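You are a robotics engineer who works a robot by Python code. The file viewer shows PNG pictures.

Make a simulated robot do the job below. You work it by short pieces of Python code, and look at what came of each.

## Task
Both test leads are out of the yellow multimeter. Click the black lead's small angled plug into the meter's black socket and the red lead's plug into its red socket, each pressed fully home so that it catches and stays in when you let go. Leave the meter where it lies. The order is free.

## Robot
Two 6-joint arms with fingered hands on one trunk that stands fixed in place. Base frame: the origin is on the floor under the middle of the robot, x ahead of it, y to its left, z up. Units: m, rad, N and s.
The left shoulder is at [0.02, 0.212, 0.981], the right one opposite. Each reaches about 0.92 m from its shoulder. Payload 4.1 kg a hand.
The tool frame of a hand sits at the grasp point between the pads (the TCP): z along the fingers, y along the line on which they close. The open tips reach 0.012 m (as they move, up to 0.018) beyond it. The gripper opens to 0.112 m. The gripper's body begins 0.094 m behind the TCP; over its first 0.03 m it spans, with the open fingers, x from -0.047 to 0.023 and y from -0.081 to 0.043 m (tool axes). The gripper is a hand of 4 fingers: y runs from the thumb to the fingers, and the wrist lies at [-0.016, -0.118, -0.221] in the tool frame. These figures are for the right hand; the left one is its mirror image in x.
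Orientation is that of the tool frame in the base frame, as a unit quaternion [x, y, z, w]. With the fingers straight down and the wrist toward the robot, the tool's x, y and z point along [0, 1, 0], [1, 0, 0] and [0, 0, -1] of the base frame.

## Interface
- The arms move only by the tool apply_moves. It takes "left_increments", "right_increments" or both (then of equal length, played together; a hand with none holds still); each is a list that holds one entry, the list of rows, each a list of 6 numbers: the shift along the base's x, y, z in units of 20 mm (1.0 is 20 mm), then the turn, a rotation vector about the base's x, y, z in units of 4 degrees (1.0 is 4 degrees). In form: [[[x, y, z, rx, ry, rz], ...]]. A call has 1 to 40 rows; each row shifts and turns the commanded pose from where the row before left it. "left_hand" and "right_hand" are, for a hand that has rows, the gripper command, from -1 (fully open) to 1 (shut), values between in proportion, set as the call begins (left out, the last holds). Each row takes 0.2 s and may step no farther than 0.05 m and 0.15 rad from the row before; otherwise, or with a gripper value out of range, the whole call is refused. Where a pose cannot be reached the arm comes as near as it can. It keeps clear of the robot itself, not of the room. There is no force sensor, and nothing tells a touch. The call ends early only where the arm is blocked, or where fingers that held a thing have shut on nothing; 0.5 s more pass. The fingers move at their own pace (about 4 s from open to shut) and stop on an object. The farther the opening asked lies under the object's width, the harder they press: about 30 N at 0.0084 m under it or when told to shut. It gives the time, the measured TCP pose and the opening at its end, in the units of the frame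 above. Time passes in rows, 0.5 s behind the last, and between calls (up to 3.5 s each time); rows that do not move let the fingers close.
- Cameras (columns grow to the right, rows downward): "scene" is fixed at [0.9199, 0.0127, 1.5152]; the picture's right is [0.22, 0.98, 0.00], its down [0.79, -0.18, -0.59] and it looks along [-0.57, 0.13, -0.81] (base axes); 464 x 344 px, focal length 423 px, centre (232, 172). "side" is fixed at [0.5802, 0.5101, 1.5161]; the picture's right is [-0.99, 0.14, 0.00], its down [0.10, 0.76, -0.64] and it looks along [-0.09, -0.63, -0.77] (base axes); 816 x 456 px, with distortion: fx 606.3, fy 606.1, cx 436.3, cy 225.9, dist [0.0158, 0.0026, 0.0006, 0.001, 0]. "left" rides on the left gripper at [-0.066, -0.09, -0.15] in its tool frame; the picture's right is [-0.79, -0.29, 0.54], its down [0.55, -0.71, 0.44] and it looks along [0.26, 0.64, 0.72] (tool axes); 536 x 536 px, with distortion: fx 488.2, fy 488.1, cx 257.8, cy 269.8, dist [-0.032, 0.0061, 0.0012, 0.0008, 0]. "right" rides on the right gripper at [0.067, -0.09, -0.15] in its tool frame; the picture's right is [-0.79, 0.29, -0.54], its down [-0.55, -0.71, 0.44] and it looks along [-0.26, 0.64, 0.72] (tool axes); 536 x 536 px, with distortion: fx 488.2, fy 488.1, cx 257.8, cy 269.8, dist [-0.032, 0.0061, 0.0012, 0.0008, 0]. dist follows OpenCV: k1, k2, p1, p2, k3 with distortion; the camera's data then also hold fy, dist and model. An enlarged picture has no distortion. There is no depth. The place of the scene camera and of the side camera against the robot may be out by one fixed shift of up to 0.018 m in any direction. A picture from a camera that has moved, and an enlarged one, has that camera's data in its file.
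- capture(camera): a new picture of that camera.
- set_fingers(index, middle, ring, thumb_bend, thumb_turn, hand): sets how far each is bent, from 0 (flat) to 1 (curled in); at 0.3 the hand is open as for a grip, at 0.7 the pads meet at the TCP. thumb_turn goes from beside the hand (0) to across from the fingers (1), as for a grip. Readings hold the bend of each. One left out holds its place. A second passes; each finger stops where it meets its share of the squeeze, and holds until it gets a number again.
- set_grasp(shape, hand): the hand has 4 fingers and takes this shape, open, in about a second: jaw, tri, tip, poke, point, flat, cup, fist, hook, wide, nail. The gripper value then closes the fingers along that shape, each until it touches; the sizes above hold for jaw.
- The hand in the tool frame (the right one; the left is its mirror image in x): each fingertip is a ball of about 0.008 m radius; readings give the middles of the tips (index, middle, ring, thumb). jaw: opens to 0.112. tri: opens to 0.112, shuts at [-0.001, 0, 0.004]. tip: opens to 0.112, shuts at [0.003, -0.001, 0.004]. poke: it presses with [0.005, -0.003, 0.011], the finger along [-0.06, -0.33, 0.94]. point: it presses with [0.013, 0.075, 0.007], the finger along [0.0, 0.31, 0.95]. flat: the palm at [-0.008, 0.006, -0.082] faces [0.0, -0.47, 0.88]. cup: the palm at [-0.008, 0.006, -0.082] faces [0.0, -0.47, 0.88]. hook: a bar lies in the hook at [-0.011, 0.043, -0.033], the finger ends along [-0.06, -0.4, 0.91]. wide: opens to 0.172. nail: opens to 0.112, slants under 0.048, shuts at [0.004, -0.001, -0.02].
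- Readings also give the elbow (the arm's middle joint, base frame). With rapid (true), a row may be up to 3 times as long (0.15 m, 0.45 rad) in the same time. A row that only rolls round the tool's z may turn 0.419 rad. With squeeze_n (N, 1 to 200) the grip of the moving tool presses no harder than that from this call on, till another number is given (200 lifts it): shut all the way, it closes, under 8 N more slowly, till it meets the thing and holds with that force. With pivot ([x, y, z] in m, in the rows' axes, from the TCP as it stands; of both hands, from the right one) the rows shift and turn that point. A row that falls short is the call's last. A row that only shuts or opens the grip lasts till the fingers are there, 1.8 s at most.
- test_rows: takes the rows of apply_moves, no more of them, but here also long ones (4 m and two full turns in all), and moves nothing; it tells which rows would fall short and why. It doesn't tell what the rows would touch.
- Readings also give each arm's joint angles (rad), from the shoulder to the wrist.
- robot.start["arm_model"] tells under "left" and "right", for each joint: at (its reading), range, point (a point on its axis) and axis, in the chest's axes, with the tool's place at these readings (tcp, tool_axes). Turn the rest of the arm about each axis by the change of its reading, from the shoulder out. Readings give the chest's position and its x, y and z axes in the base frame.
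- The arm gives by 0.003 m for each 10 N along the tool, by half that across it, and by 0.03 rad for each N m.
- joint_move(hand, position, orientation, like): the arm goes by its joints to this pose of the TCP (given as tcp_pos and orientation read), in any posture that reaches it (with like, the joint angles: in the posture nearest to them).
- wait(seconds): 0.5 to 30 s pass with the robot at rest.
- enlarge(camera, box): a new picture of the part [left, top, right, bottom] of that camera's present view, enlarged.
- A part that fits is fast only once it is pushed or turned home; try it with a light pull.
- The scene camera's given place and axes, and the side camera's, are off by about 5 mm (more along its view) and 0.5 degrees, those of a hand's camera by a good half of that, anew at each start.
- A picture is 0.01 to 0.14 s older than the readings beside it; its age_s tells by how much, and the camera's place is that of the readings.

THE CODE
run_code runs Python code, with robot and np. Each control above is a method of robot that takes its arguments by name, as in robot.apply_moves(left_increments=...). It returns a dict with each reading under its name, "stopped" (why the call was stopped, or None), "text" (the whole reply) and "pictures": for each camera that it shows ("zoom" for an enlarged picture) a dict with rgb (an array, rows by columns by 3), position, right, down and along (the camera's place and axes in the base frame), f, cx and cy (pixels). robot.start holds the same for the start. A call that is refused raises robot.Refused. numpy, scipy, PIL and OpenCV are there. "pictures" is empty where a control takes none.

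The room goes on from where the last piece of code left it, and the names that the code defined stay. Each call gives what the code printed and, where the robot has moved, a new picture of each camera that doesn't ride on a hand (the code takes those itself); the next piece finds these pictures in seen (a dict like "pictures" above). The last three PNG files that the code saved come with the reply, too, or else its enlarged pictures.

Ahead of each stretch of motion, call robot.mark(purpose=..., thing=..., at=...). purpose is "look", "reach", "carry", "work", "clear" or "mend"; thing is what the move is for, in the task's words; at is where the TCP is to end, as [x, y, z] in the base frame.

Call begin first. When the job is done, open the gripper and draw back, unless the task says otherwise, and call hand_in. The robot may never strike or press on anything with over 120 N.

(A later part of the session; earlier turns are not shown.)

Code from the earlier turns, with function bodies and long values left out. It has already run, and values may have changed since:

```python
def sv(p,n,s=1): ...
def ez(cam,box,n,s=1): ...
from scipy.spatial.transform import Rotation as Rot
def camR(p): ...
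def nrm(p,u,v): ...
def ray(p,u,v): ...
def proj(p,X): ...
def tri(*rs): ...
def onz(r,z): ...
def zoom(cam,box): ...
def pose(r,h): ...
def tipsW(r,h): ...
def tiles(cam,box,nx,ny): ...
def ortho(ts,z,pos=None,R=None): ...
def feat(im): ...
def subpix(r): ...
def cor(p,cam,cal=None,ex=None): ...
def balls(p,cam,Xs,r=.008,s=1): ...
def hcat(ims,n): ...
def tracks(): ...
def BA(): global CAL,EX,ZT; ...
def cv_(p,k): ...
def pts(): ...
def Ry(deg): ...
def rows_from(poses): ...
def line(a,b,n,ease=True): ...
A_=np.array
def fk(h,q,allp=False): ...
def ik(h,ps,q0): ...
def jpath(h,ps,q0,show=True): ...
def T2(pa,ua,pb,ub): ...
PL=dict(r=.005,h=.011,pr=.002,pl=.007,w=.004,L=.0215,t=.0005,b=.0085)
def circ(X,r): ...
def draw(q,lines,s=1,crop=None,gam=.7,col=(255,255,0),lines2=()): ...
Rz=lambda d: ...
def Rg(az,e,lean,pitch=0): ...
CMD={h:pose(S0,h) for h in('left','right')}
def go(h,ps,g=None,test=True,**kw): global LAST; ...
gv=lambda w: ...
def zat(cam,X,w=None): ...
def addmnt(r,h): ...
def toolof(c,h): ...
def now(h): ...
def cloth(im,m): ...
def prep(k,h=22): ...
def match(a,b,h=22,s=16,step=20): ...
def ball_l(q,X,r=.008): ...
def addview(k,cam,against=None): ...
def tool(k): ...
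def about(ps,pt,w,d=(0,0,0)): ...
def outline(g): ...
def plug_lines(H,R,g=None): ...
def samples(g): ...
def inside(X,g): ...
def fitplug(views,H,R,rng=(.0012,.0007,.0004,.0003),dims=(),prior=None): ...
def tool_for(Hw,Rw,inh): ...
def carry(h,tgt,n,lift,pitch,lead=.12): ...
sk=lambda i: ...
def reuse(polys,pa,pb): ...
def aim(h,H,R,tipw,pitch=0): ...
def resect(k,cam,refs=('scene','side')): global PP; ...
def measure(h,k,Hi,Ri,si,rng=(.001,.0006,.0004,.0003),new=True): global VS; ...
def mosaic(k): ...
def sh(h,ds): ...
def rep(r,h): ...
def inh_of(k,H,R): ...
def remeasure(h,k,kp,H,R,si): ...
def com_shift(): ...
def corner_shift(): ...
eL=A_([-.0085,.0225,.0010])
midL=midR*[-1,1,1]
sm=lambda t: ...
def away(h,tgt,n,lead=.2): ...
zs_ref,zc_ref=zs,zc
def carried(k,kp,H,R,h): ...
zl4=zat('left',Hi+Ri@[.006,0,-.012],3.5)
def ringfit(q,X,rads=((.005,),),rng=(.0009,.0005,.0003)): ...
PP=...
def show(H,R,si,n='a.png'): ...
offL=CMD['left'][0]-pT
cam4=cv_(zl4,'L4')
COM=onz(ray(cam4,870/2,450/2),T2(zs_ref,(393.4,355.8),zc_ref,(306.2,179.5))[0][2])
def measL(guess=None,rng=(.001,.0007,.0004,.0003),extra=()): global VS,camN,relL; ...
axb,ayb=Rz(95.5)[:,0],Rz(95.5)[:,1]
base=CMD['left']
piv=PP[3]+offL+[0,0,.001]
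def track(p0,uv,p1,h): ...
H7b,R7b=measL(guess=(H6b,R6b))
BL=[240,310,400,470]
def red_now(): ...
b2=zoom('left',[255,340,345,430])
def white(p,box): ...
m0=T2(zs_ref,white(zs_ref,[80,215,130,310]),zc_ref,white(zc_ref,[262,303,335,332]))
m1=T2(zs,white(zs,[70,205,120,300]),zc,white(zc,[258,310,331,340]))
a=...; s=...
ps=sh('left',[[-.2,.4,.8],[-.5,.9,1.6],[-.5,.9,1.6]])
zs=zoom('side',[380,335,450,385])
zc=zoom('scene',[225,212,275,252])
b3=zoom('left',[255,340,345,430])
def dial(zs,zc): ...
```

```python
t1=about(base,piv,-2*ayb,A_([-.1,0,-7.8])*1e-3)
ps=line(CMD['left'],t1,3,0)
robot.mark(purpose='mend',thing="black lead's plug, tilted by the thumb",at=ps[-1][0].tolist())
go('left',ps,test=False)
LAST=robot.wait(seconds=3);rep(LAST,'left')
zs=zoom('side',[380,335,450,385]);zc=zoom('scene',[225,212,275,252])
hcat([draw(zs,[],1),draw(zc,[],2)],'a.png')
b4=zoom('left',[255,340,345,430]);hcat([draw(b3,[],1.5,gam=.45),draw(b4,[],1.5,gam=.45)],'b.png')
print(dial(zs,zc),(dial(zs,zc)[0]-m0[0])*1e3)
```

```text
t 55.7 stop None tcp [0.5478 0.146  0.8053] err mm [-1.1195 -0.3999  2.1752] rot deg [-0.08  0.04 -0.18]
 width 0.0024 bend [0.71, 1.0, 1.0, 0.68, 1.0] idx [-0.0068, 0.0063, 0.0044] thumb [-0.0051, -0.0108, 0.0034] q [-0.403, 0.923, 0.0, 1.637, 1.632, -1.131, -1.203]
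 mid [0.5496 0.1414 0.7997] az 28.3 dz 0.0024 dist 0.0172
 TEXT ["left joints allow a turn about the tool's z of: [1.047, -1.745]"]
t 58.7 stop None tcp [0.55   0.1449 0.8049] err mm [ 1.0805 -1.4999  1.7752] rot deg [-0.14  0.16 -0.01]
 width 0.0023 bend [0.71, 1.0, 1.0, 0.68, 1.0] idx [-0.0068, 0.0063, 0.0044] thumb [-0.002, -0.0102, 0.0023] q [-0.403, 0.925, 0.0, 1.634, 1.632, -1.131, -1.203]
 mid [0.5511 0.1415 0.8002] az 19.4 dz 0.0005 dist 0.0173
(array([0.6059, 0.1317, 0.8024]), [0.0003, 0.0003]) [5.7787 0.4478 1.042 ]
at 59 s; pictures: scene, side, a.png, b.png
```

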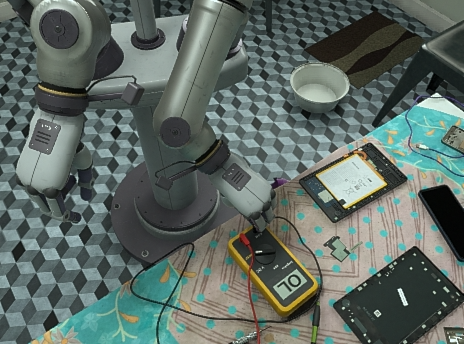

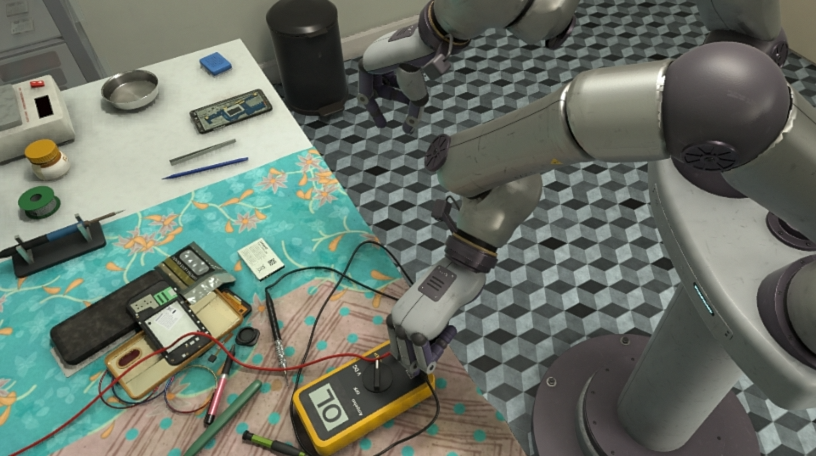

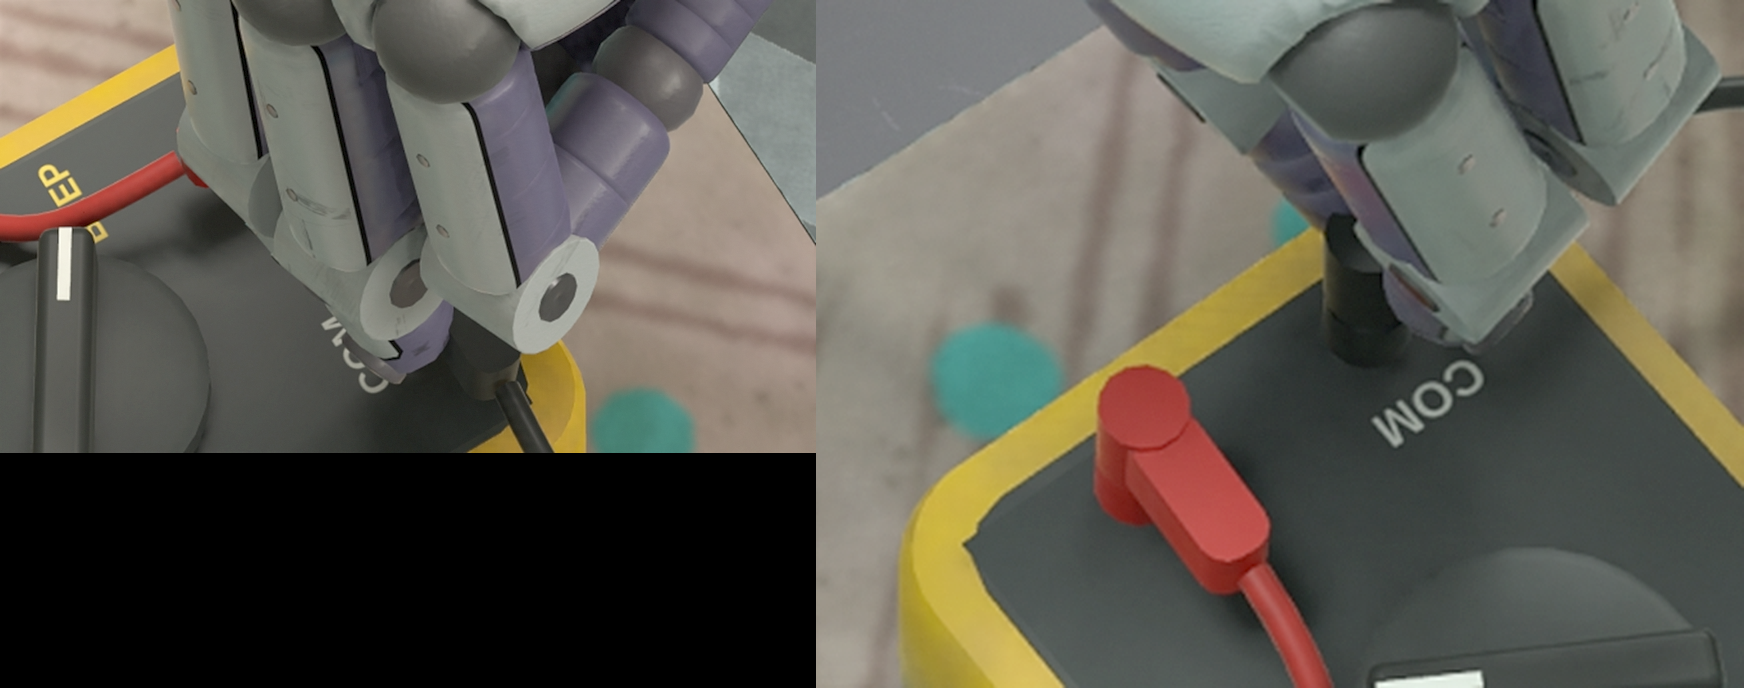

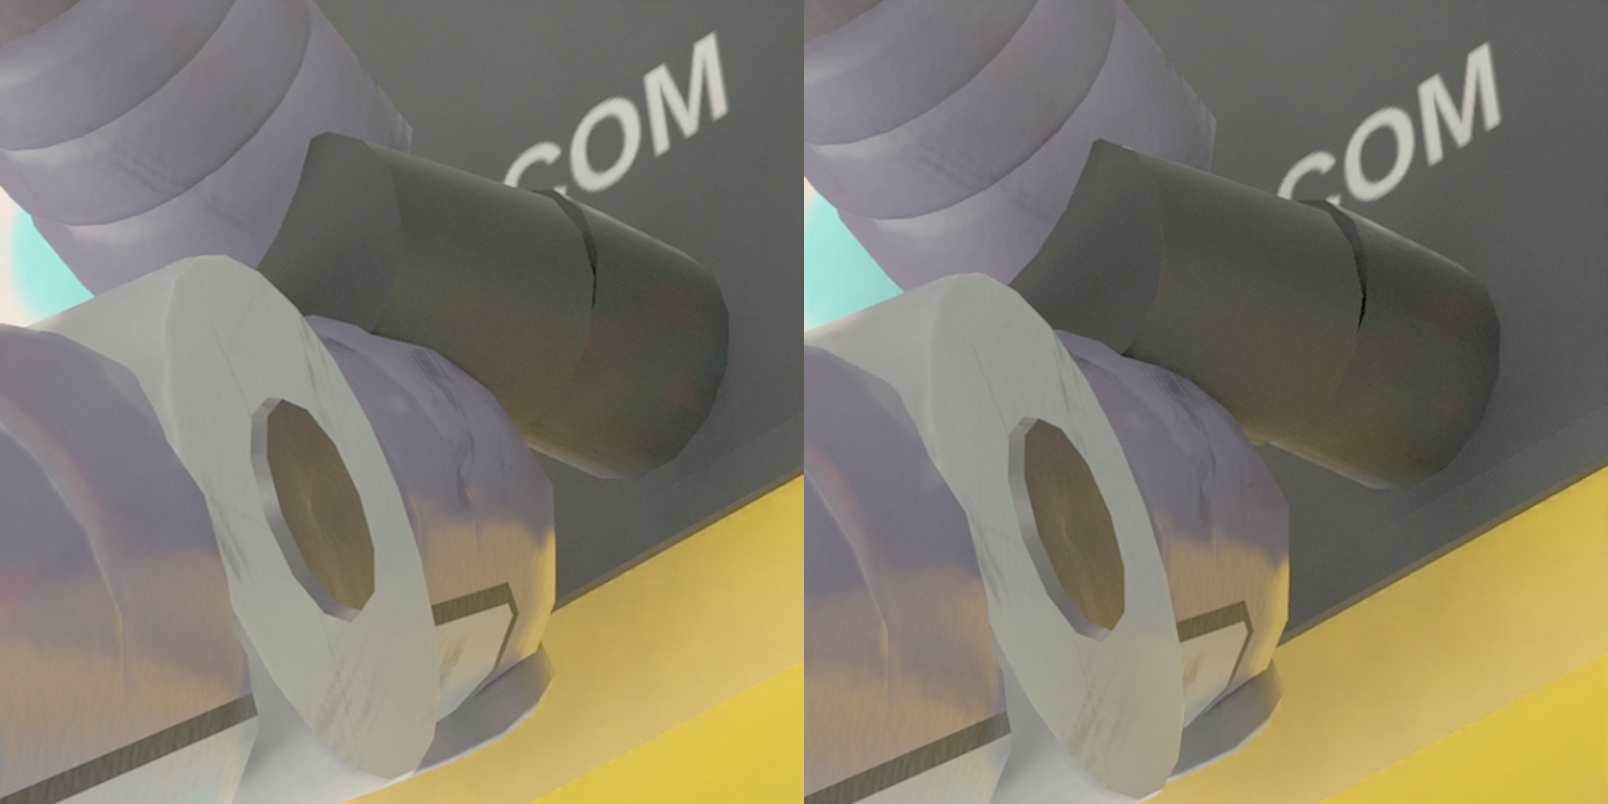

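```python
zf=COM[2]
def mv(cam,p0,uv,p1,h):
    a,s=track(p0,uv,p1,h);A0=onz(ray(cor(p0,cam),*uv),zf);A1=onz(ray(cor(p1,cam),*a),zf);print(cam,A0,(A1-A0)*1e3,round(s,2));return A0,A1
prs=[mv('scene',zc_ref,(74,243),zc,12),mv('scene',zc_ref,(292,188),zc,14),mv('side',zs_ref,(103,178),zs,18)]
dM=prs[1][1]-prs[1][0]
p=zoom('left',[183,305,336,458]);q=cv_(p,'L4')
uv,s=track(zl4,(445,219),p,24);X=onz(ray(cam4,445.5,219.5),zf)+dM
o,d=ray(q,*(uv+.5));e=(X-o)-d*((X-o)@d);q['position']=q['position']+e;print(e*1e3,s)
S3=PP[3]+dM;Rg0=Rot.from_euler('ZYX',[106,0,-6],degrees=True).as_matrix();Hg=S3+Rg0[:,2]*(PL['h']+.0005)
qc=cor(zat('scene',Hg-[0,0,.012],9),'scene');qd=cor(zat('side',Hg-[0,0,.012],10),'side')
sk3=[circ(S3,.005)]
draw(q,plug_lines(Hg,Rg0),2,gam=.5,lines2=sk3).save('a.png')
hcat([draw(qc,plug_lines(Hg,Rg0),2,gam=.55,lines2=sk3),draw(qd,plug_lines(Hg,Rg0),1,gam=.55)],'b.png')
```

```text
scene [0.5651 0.0899 0.7856] [ 6.8786 -1.1814  0.    ] 0.99
scene [0.5622 0.14   0.7856] [ 5.5641 -1.3132  0.    ] 0.96
side [0.5998 0.1099 0.7856] [ 6.3322 -0.1507  0.    ] 0.97
[ 0.2382 -0.4552 -0.4029] 0.8933552503585815
at 59 s; pictures: a.png, b.png
```

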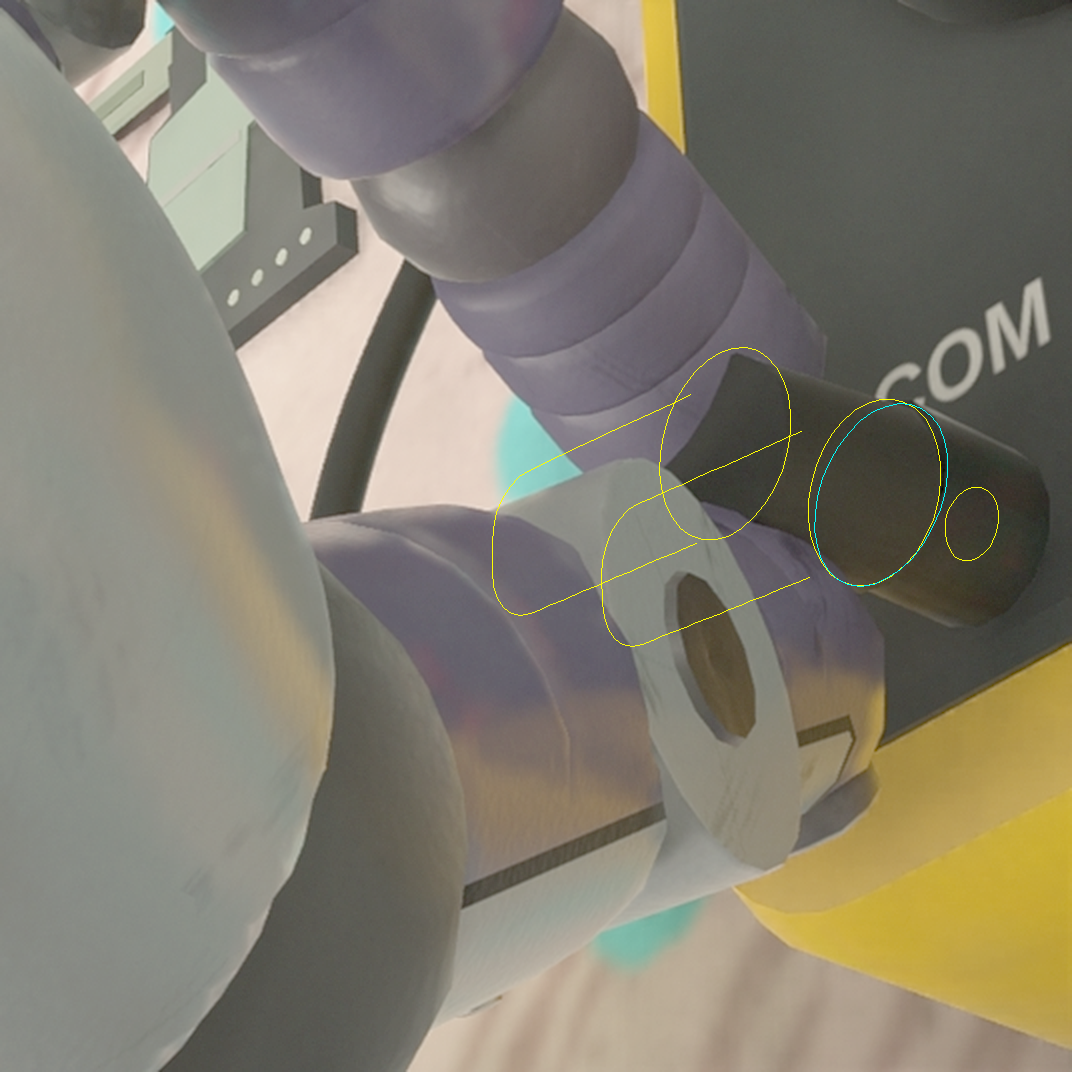

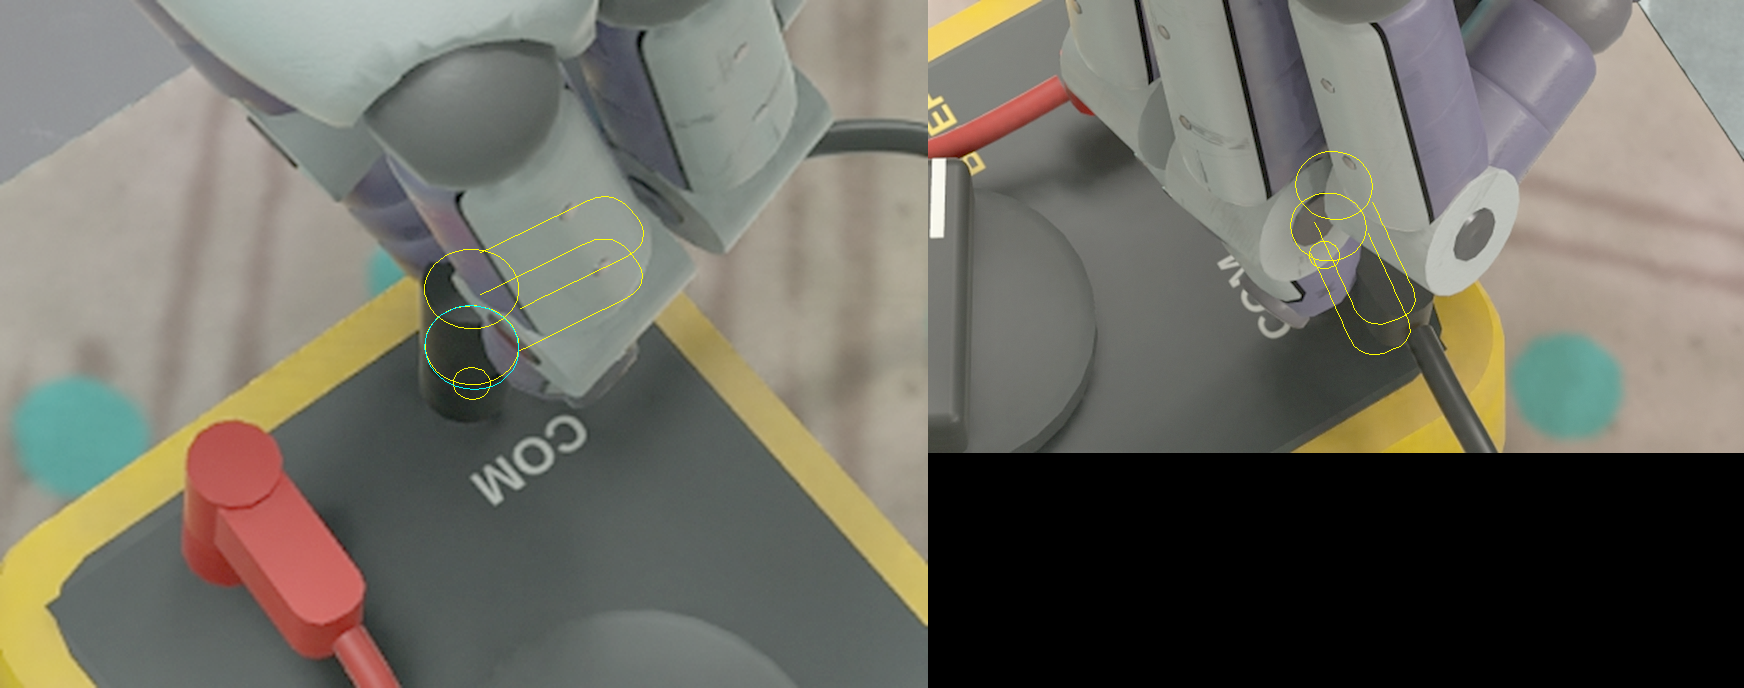

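```python
axc,ayc=Rz(107)[:,0],Rz(107)[:,1];base2=CMD['left'];piv2=S3+offL-[0,0,.001]
ps=[base2]+[about(base2,piv2,r_*axc+p_*ayc,A_([0,0,-z])*1e-3) for z,r_,p_ in((1,2,0),(2,4.5,0),(3,6.5,0),(4.5,7,-.6),(6,7,-1.2),(7,7,-1.6),(7,7,-1.6))]
robot.mark(purpose='mend',thing="black lead's plug square and home in the black socket",at=ps[-1][0].tolist())
go('left',ps)
zs=zoom('side',[380,335,450,385]);zc=zoom('scene',[225,212,275,252])
hcat([draw(zs,[],1),draw(zc,[],2)],'a.png')
b5=zoom('left',[255,340,345,430]);hcat([draw(b4,[],1.5,gam=.45),draw(b5,[],1.5,gam=.45)],'b.png')
prs=[mv('scene',zc_ref,(74,243),zc,12),mv('side',zs_ref,(103,178),zs,18)]
```

```text
t 60.3 stop None tcp [0.5534 0.1472 0.8037] err mm [2.9116 0.687  6.9147] rot deg [-0.25 -0.52  0.19]
 width 0.0023 bend [0.71, 1.0, 1.0, 0.68, 1.0] idx [-0.0068, 0.0063, 0.0044] thumb [0.0, -0.0097, 0.0032] q [-0.368, 0.93, 0.0, 1.536, 1.761, -1.117, -1.414]
 mid [0.5536 0.1448 0.7989] az 12.2 dz -0.0012 dist 0.0174
 TEXT ["left joints allow a turn about the tool's z of: [1.047, -1.396]"]
scene [0.5651 0.0899 0.7856] [ 6.232  -1.2243  0.    ] 0.99
side [0.5998 0.1099 0.7856] [ 5.6862 -0.2434  0.    ] 0.98
at 60 s; pictures: scene, side, a.png, b.png
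```

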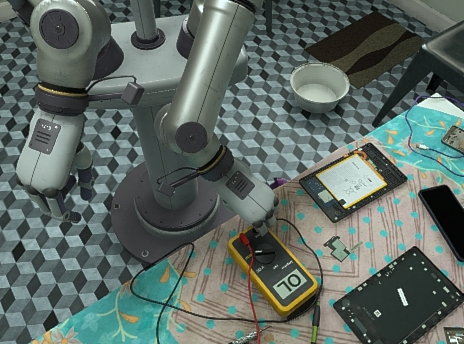

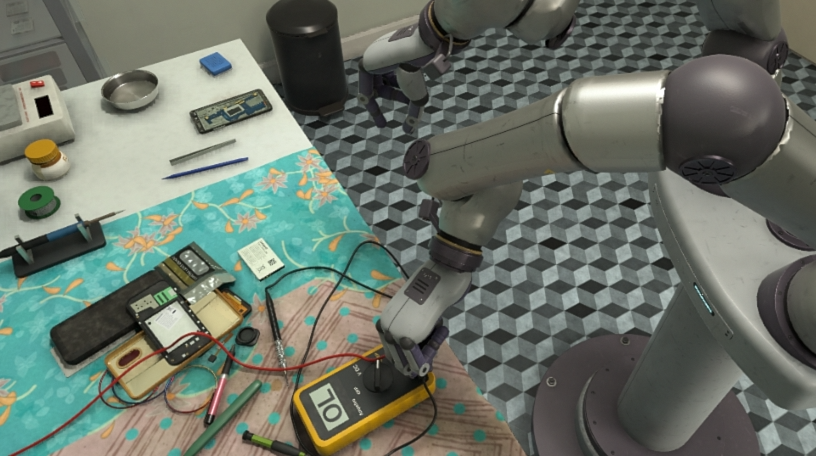

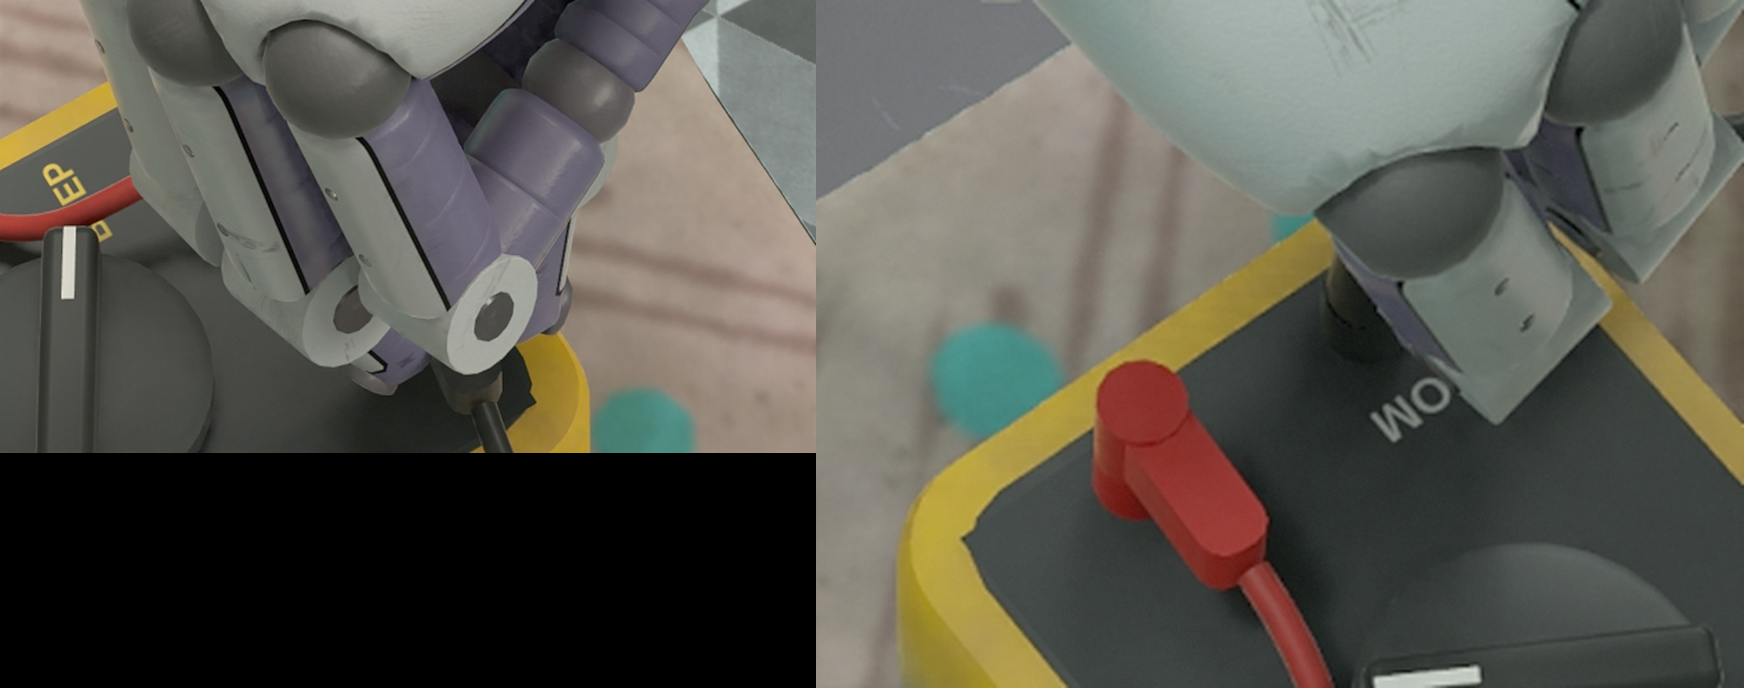

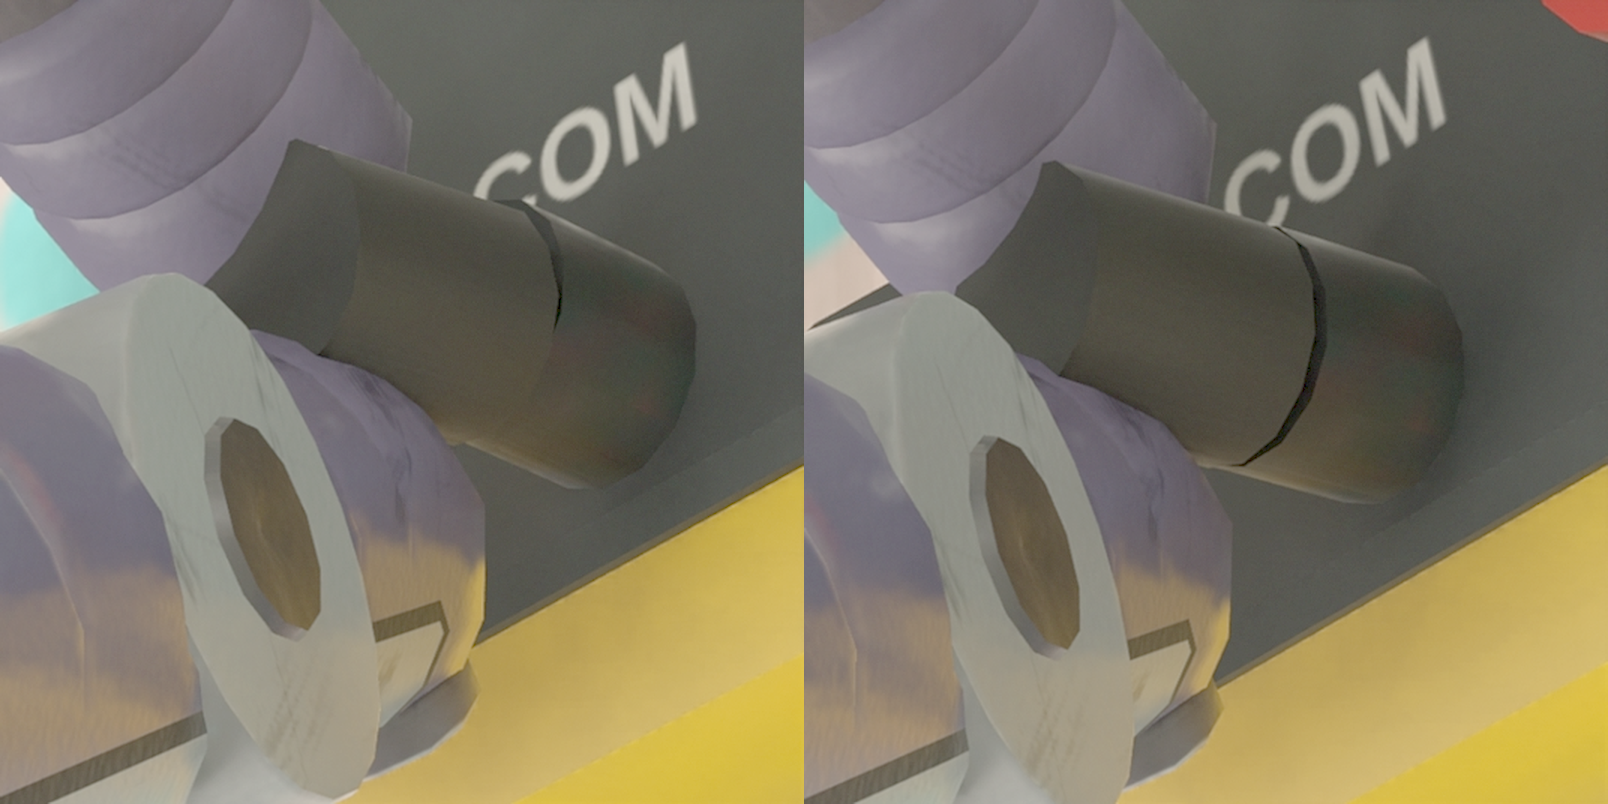

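```python
axc,ayc=Rz(100)[:,0],Rz(100)[:,1];base3=CMD['left'];piv3=S3+offL-[0,0,.007]
ps=[base3]+[about(base3,piv3,p_*ayc,A_([0,0,-z])*1e-3) for z,p_ in((.3,-1.4),(.6,-2.8),(1,-4),(1,-4))]
robot.mark(purpose='work',thing="black lead's plug home in the black socket",at=ps[-1][0].tolist())
go('left',ps)
b6=zoom('left',[255,340,345,430]);hcat([draw(b5,[],1.5,gam=.45),draw(b6,[],1.5,gam=.45)],'b.png')
zs=zoom('side',[380,335,450,385]);zc=zoom('scene',[225,212,275,252])
prs=[mv('scene',zc_ref,(74,243),zc,12),mv('side',zs_ref,(103,178),zs,18)]
```

```text
t 61.1 stop None tcp [0.5529 0.1448 0.8037] err mm [ 2.2641 -0.8765  7.3204] rot deg [-0.13 -0.45 -0.07]
 width 0.0024 bend [0.71, 1.0, 1.0, 0.68, 1.0] idx [-0.0068, 0.0063, 0.0044] thumb [0.0004, -0.0097, 0.002] q [-0.387, 0.969, 0.0, 1.501, 1.751, -1.183, -1.44]
 mid [0.553  0.1427 0.7994] az 12.6 dz -0.0024 dist 0.0177
 TEXT ["left joints allow a turn about the tool's z of: [1.047, -1.222]"]
scene [0.5651 0.0899 0.7856] [ 6.1528 -1.2946  0.    ] 0.99
side [0.5998 0.1099 0.7856] [ 5.616  -0.2914  0.    ] 0.97
at 61 s; pictures: scene, side, b.png
```

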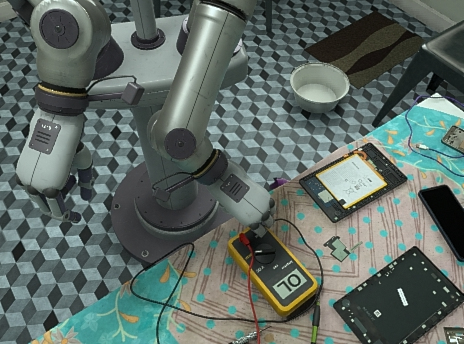

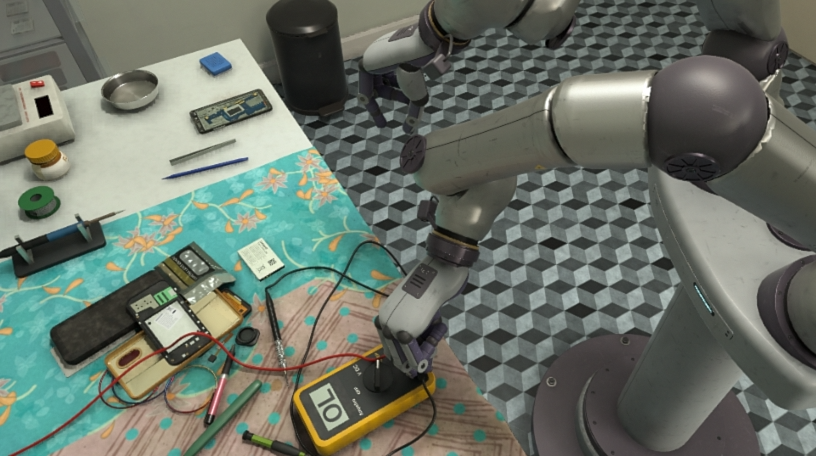

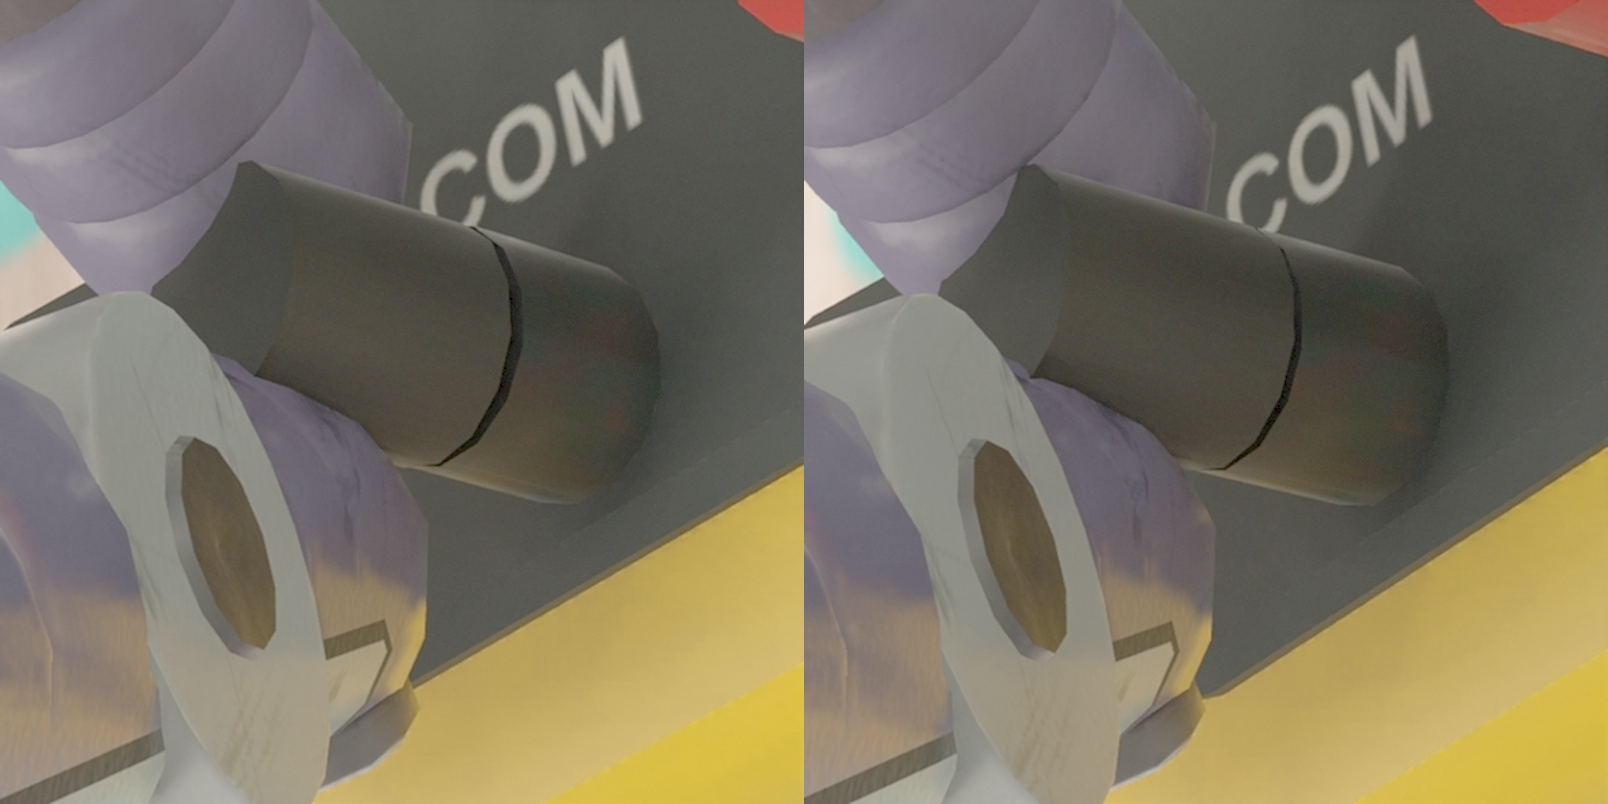

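```python
ps=sh('left',[[.2,0,1.3],[.4,0,2.6],[.6,0,4],[.6,0,4]])
robot.mark(purpose='work',thing="black lead's plug home in the black socket",at=ps[-1][0].tolist())
go('left',ps,test=False)
b7=zoom('left',[255,340,345,430]);hcat([draw(b6,[],1.5,gam=.45),draw(b7,[],1.5,gam=.45)],'b.png')
```

```text
t 62.0 stop None tcp [0.5537 0.1456 0.8034] err mm [ 2.4641 -0.0765  3.0204] rot deg [-0.27 -0.22 -0.18]
 width 0.0024 bend [0.71, 1.0, 1.0, 0.68, 1.0] idx [-0.0068, 0.0063, 0.0044] thumb [-0.0002, -0.0101, 0.0028] q [-0.387, 0.965, 0.0, 1.499, 1.754, -1.183, -1.447]
 mid [0.5537 0.1433 0.7986] az 13.6 dz -0.0015 dist 0.0178
 TEXT ["left joints allow a turn about the tool's z of: [1.047, -1.222]"]
at 62 s; pictures: scene, side, b.png
```

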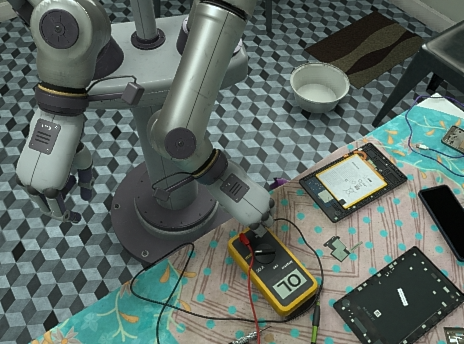

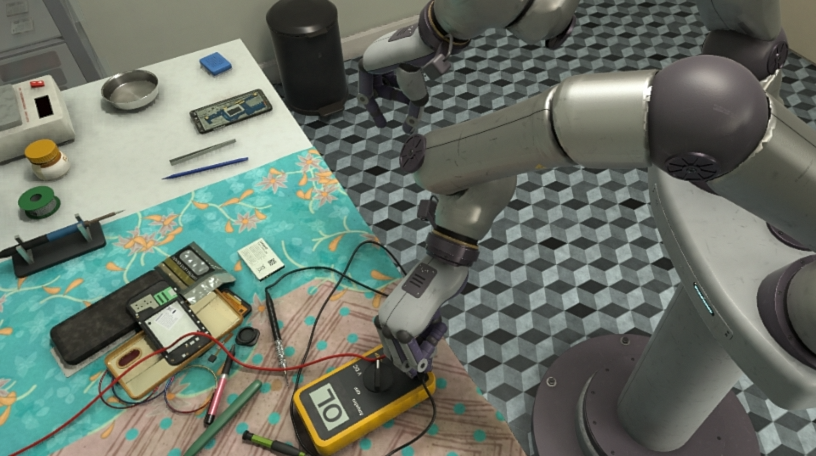

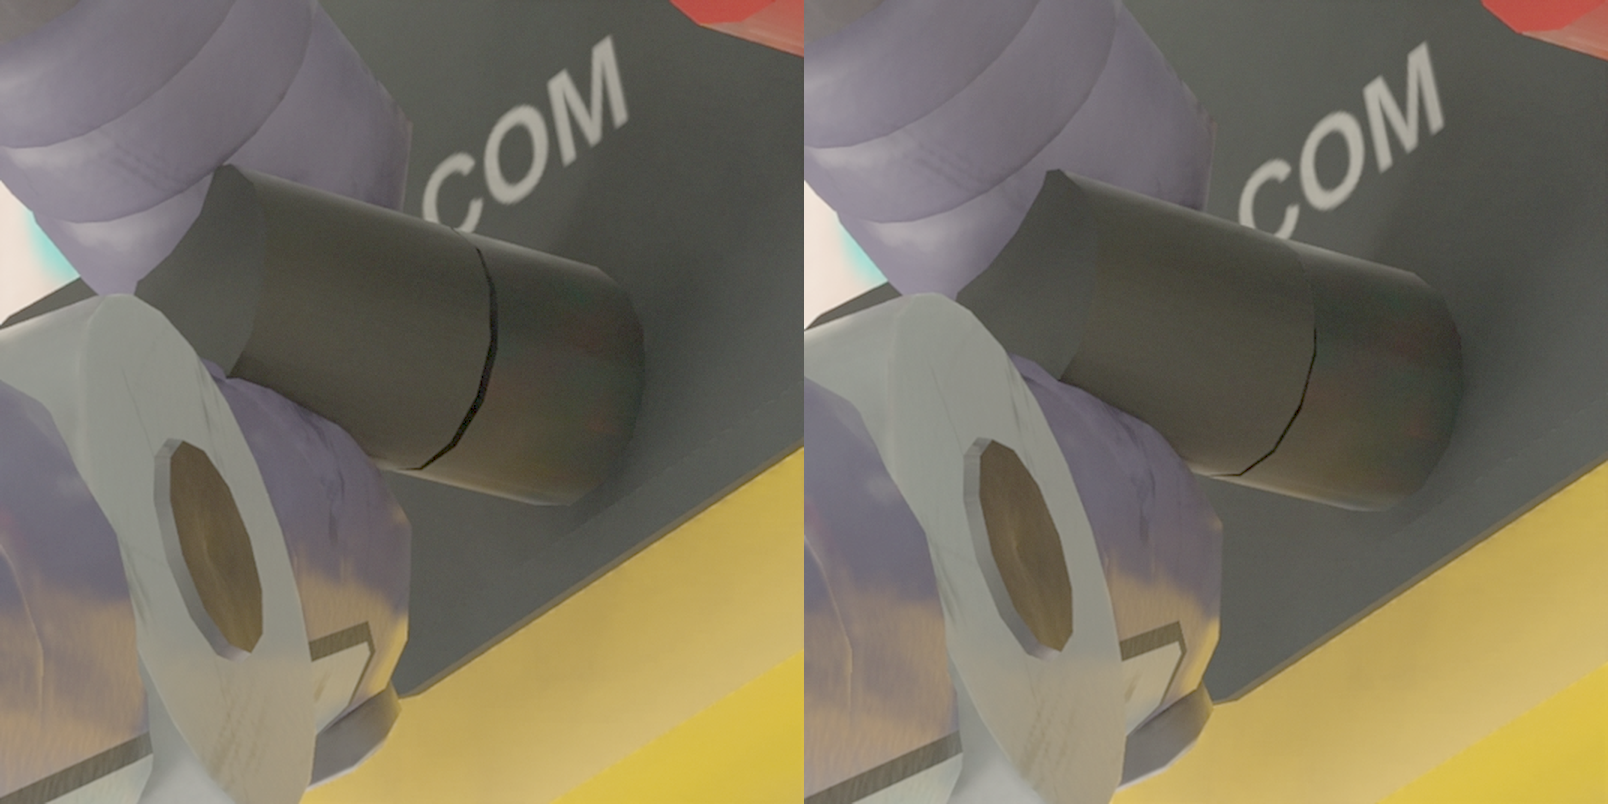

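```python
base4=CMD['left'];piv4=base4[0]+base4[1]@midL
ps=[base4]+[about(base4,piv4,r_*axc+p_*ayc,A_([0,0,z])*1e-3) for z,r_,p_ in((1.5,-.8,.4),(3,-1.6,.9),(4.2,-2,1.2),(5.3,-2,1.2),(5.3,-2,1.2))]
robot.mark(purpose='work',thing="light pull on the black lead's plug",at=ps[-1][0].tolist())
go('left',ps,test=False)
```

```text
t 63.1 stop None tcp [0.5516 0.1455 0.8052] err mm [ 0.5424 -0.2449 -0.4231] rot deg [ 0.1   0.07 -0.06]
 width 0.0024 bend [0.71, 1.0, 1.0, 0.68, 1.0] idx [-0.0068, 0.0063, 0.0044] thumb [-0.0002, -0.0101, 0.0028] q [-0.394, 0.953, 0.0, 1.538, 1.724, -1.173, -1.386]
 mid [0.5518 0.1431 0.8004] az 13.7 dz -0.001 dist 0.0178
 TEXT ["left joints allow a turn about the tool's z of: [1.047, -1.396]"]
at 63 s; pictures: scene, side
```

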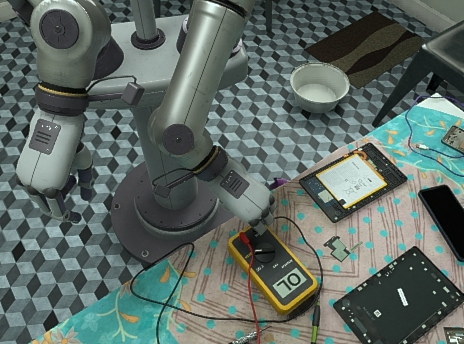

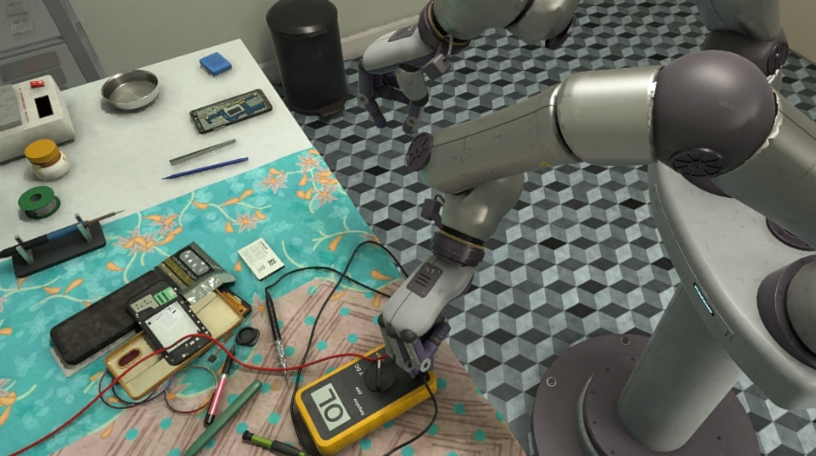

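```python
b8=zoom('left',[255,340,345,430]);hcat([draw(b7,[],1.5,gam=.45),draw(b8,[],1.5,gam=.45)],'b.png')
def dial2():
    X=m0[0]+[.004,0,0];a=zat('side',X,9);b=zat('scene',X,8);ua=proj(cor(a,'side'),X).astype(int);ub=proj(cor(b,'scene'),X).astype(int)
    r=T2(a,white(a,[ua[0]-32,ua[1]-48,ua[0]+32,ua[1]+55]),b,white(b,[ub[0]-38,ub[1]-20,ub[0]+42,ub[1]+20]));print('dial mark shift mm',(r[0]-m0[0])*1e3,r[1])
    hcat([draw(a,[],1),draw(b,[],2)],'a.png')
dial2()
```

```text
dial mark shift mm [ 3.2393 -0.0667  0.3917] [0.0, 0.0]
at 63 s; pictures: b.png, a.png
```

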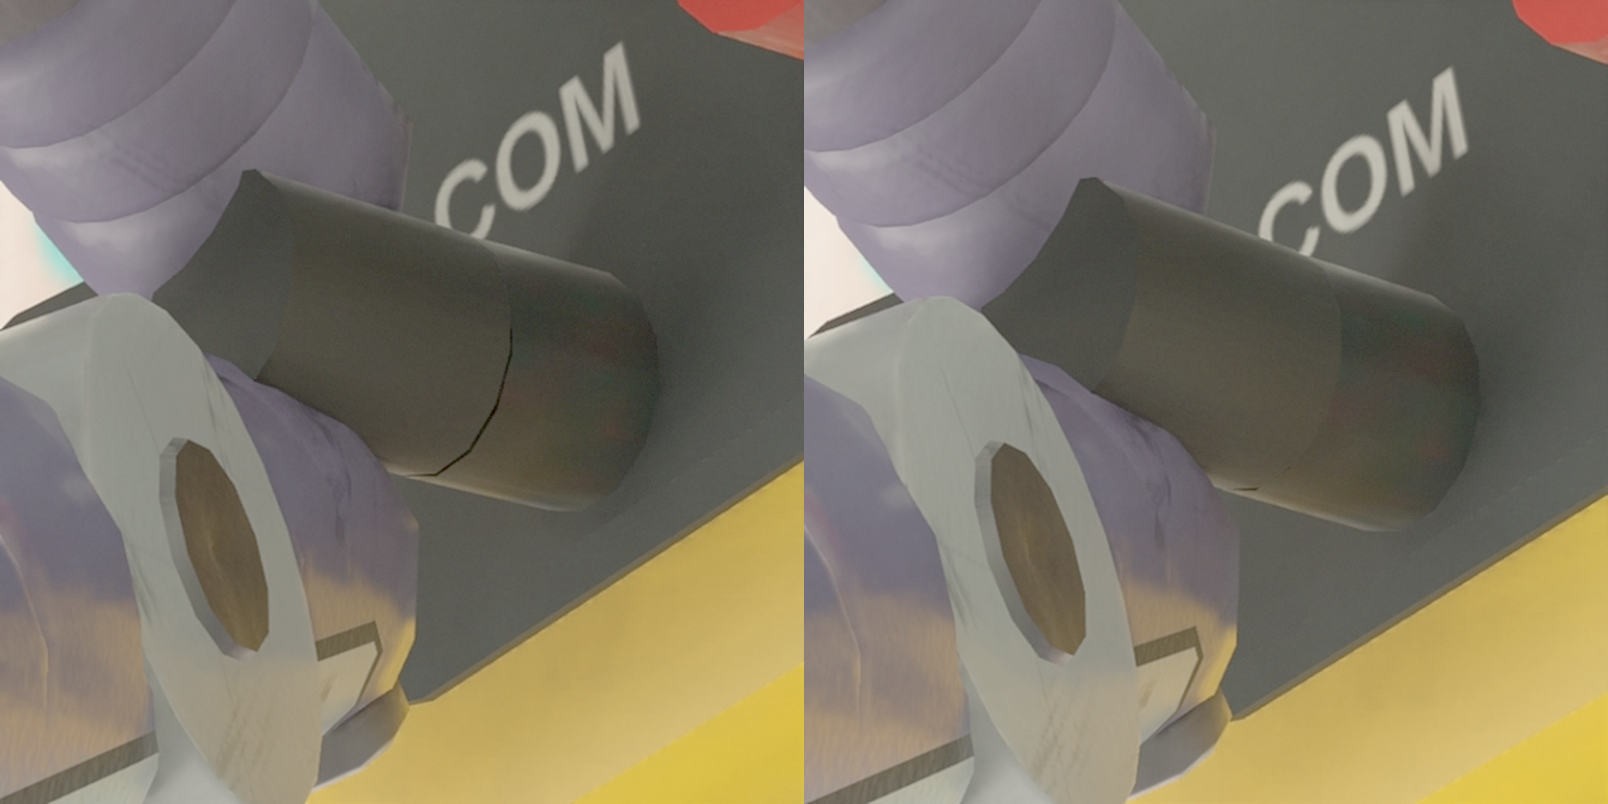

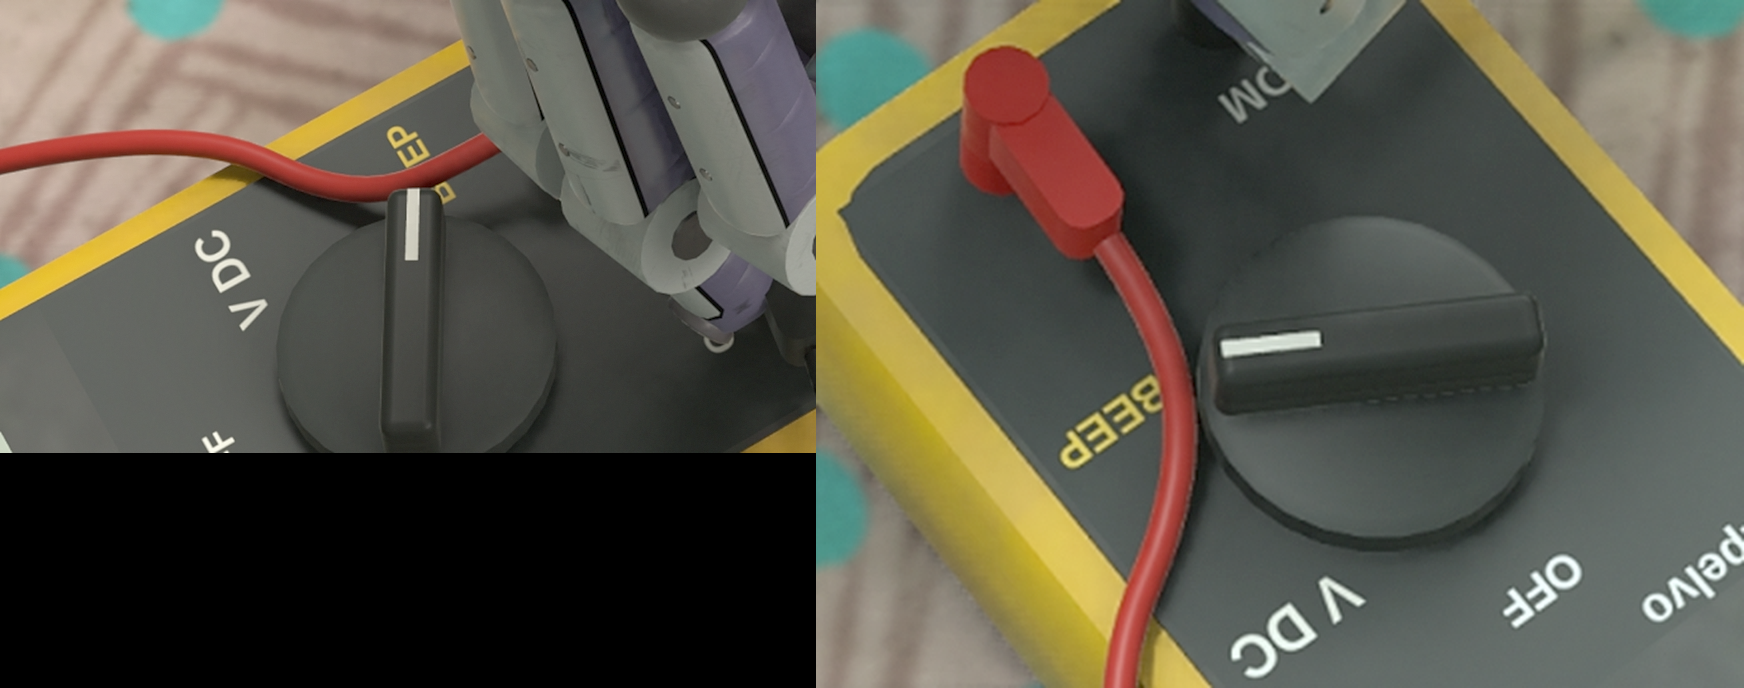

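```python
ps=sh('left',[[0,0,-1],[0,0,-2]])
robot.mark(purpose='clear',thing="black lead's plug",at=[.53,.30,.96])
go('left',ps,test=False)
go('left',[CMD['left']]*2,gv(.021),test=False)
b9=zoom('left',BL);draw(b9,[],1.5,gam=.5).save('b.png')
assert LAST['left_grip_width']>.018
for yaw in(45,60):
    ps=away('left',(A_([.53,.30,.96]),Rg(yaw-20,eL,15)),14,lead=.25)
    jpath('left',ps[::2],LAST['left_joint angles'])
```

```text
t 63.7 stop None tcp [0.5528 0.1448 0.8048] err mm [ 1.7424 -0.9449  1.1769] rot deg [ 0.05 -0.03 -0.08]
 width 0.0024 bend [0.71, 1.0, 1.0, 0.68, 1.0] idx [-0.006, 0.006, 0.0042] thumb [-0.0002, -0.0101, 0.0028] q [-0.394, 0.955, 0.0, 1.538, 1.723, -1.173, -1.382]
 mid [0.5526 0.1426 0.8002] az 15.4 dz -0.0005 dist 0.0172
 TEXT ["left joints allow a turn about the tool's z of: [1.047, -1.396]"]
t 65.2 stop None tcp [0.5529 0.1448 0.8048] err mm [ 1.8424 -0.9449  1.1769] rot deg [ 0.1   0.07 -0.06]
 width 0.0223 bend [0.63, 0.91, 0.94, 0.62, 1.0] idx [-0.0076, 0.0171, 0.0034] thumb [0.0002, -0.0196, 0.0029] q [-0.394, 0.955, 0.0, 1.536, 1.723, -1.173, -1.384]
 mid [0.5537 0.1425 0.8004] az 21.3 dz 0.003 dist 0.0375
 TEXT ["left joints allow a turn about the tool's z of: [1.047, -1.396]"]
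[0.5511 0.1457 0.8036] 32 [-0.39  0.96  1.54  1.72 -1.17 -1.38] 0.0 
[0.5511 0.1457 0.8168] 32 [-0.4   0.93  1.54  1.74 -1.18 -1.41] 0.0 
[0.5509 0.1468 0.8492] 32 [-0.41  0.87  1.53  1.78 -1.2  -1.48] 0.0 
[0.548  0.1678 0.8902] 34 [-0.4   0.77  1.54  1.82 -1.22 -1.56] 0.0 
[0.5428 0.2065 0.929 ] 37 [-0.35  0.65  1.55  1.85 -1.22 -1.63] 0.0 
[0.5368 0.2499 0.955 ] 41 [-0.28  0.56  1.56  1.87 -1.21 -1.69] 0.0 
[0.532  0.2853 0.96  ] 43 [-0.21  0.5   1.58  1.88 -1.18 -1.71] 0.0 
[0.53 0.3  0.96] 45 [-0.18  0.49  1.58  1.88 -1.16 -1.71] 0.0 
[0.5511 0.1457 0.8036] 32 [-0.39  0.96  1.54  1.72 -1.17 -1.38] 0.0 
[0.5511 0.1457 0.8168] 32 [-0.4   0.93  1.54  1.74 -1.18 -1.41] 0.0 
[0.5509 0.1468 0.8492] 33 [-0.41  0.87  1.53  1.78 -1.2  -1.48] 0.0 
[0.548  0.1678 0.8902] 36 [-0.4   0.78  1.51  1.83 -1.25 -1.54] 0.0 
[0.5428 0.2065 0.929 ] 43 [-0.35  0.69  1.49  1.88 -1.3  -1.59] 0.0 
[0.5368 0.2499 0.955 ] 51 [-0.29  0.62  1.45  1.92 -1.35 -1.62] 0.0 
[0.532  0.2853 0.96  ] 57 [-0.22  0.59  1.44  1.94 -1.37 -1.6 ] 0.0 
[0.53 0.3  0.96] 60 [-0.19  0.58  1.43  1.95 -1.37 -1.6 ] 0.0
at 65 s; pictures: scene, side, b.png
```

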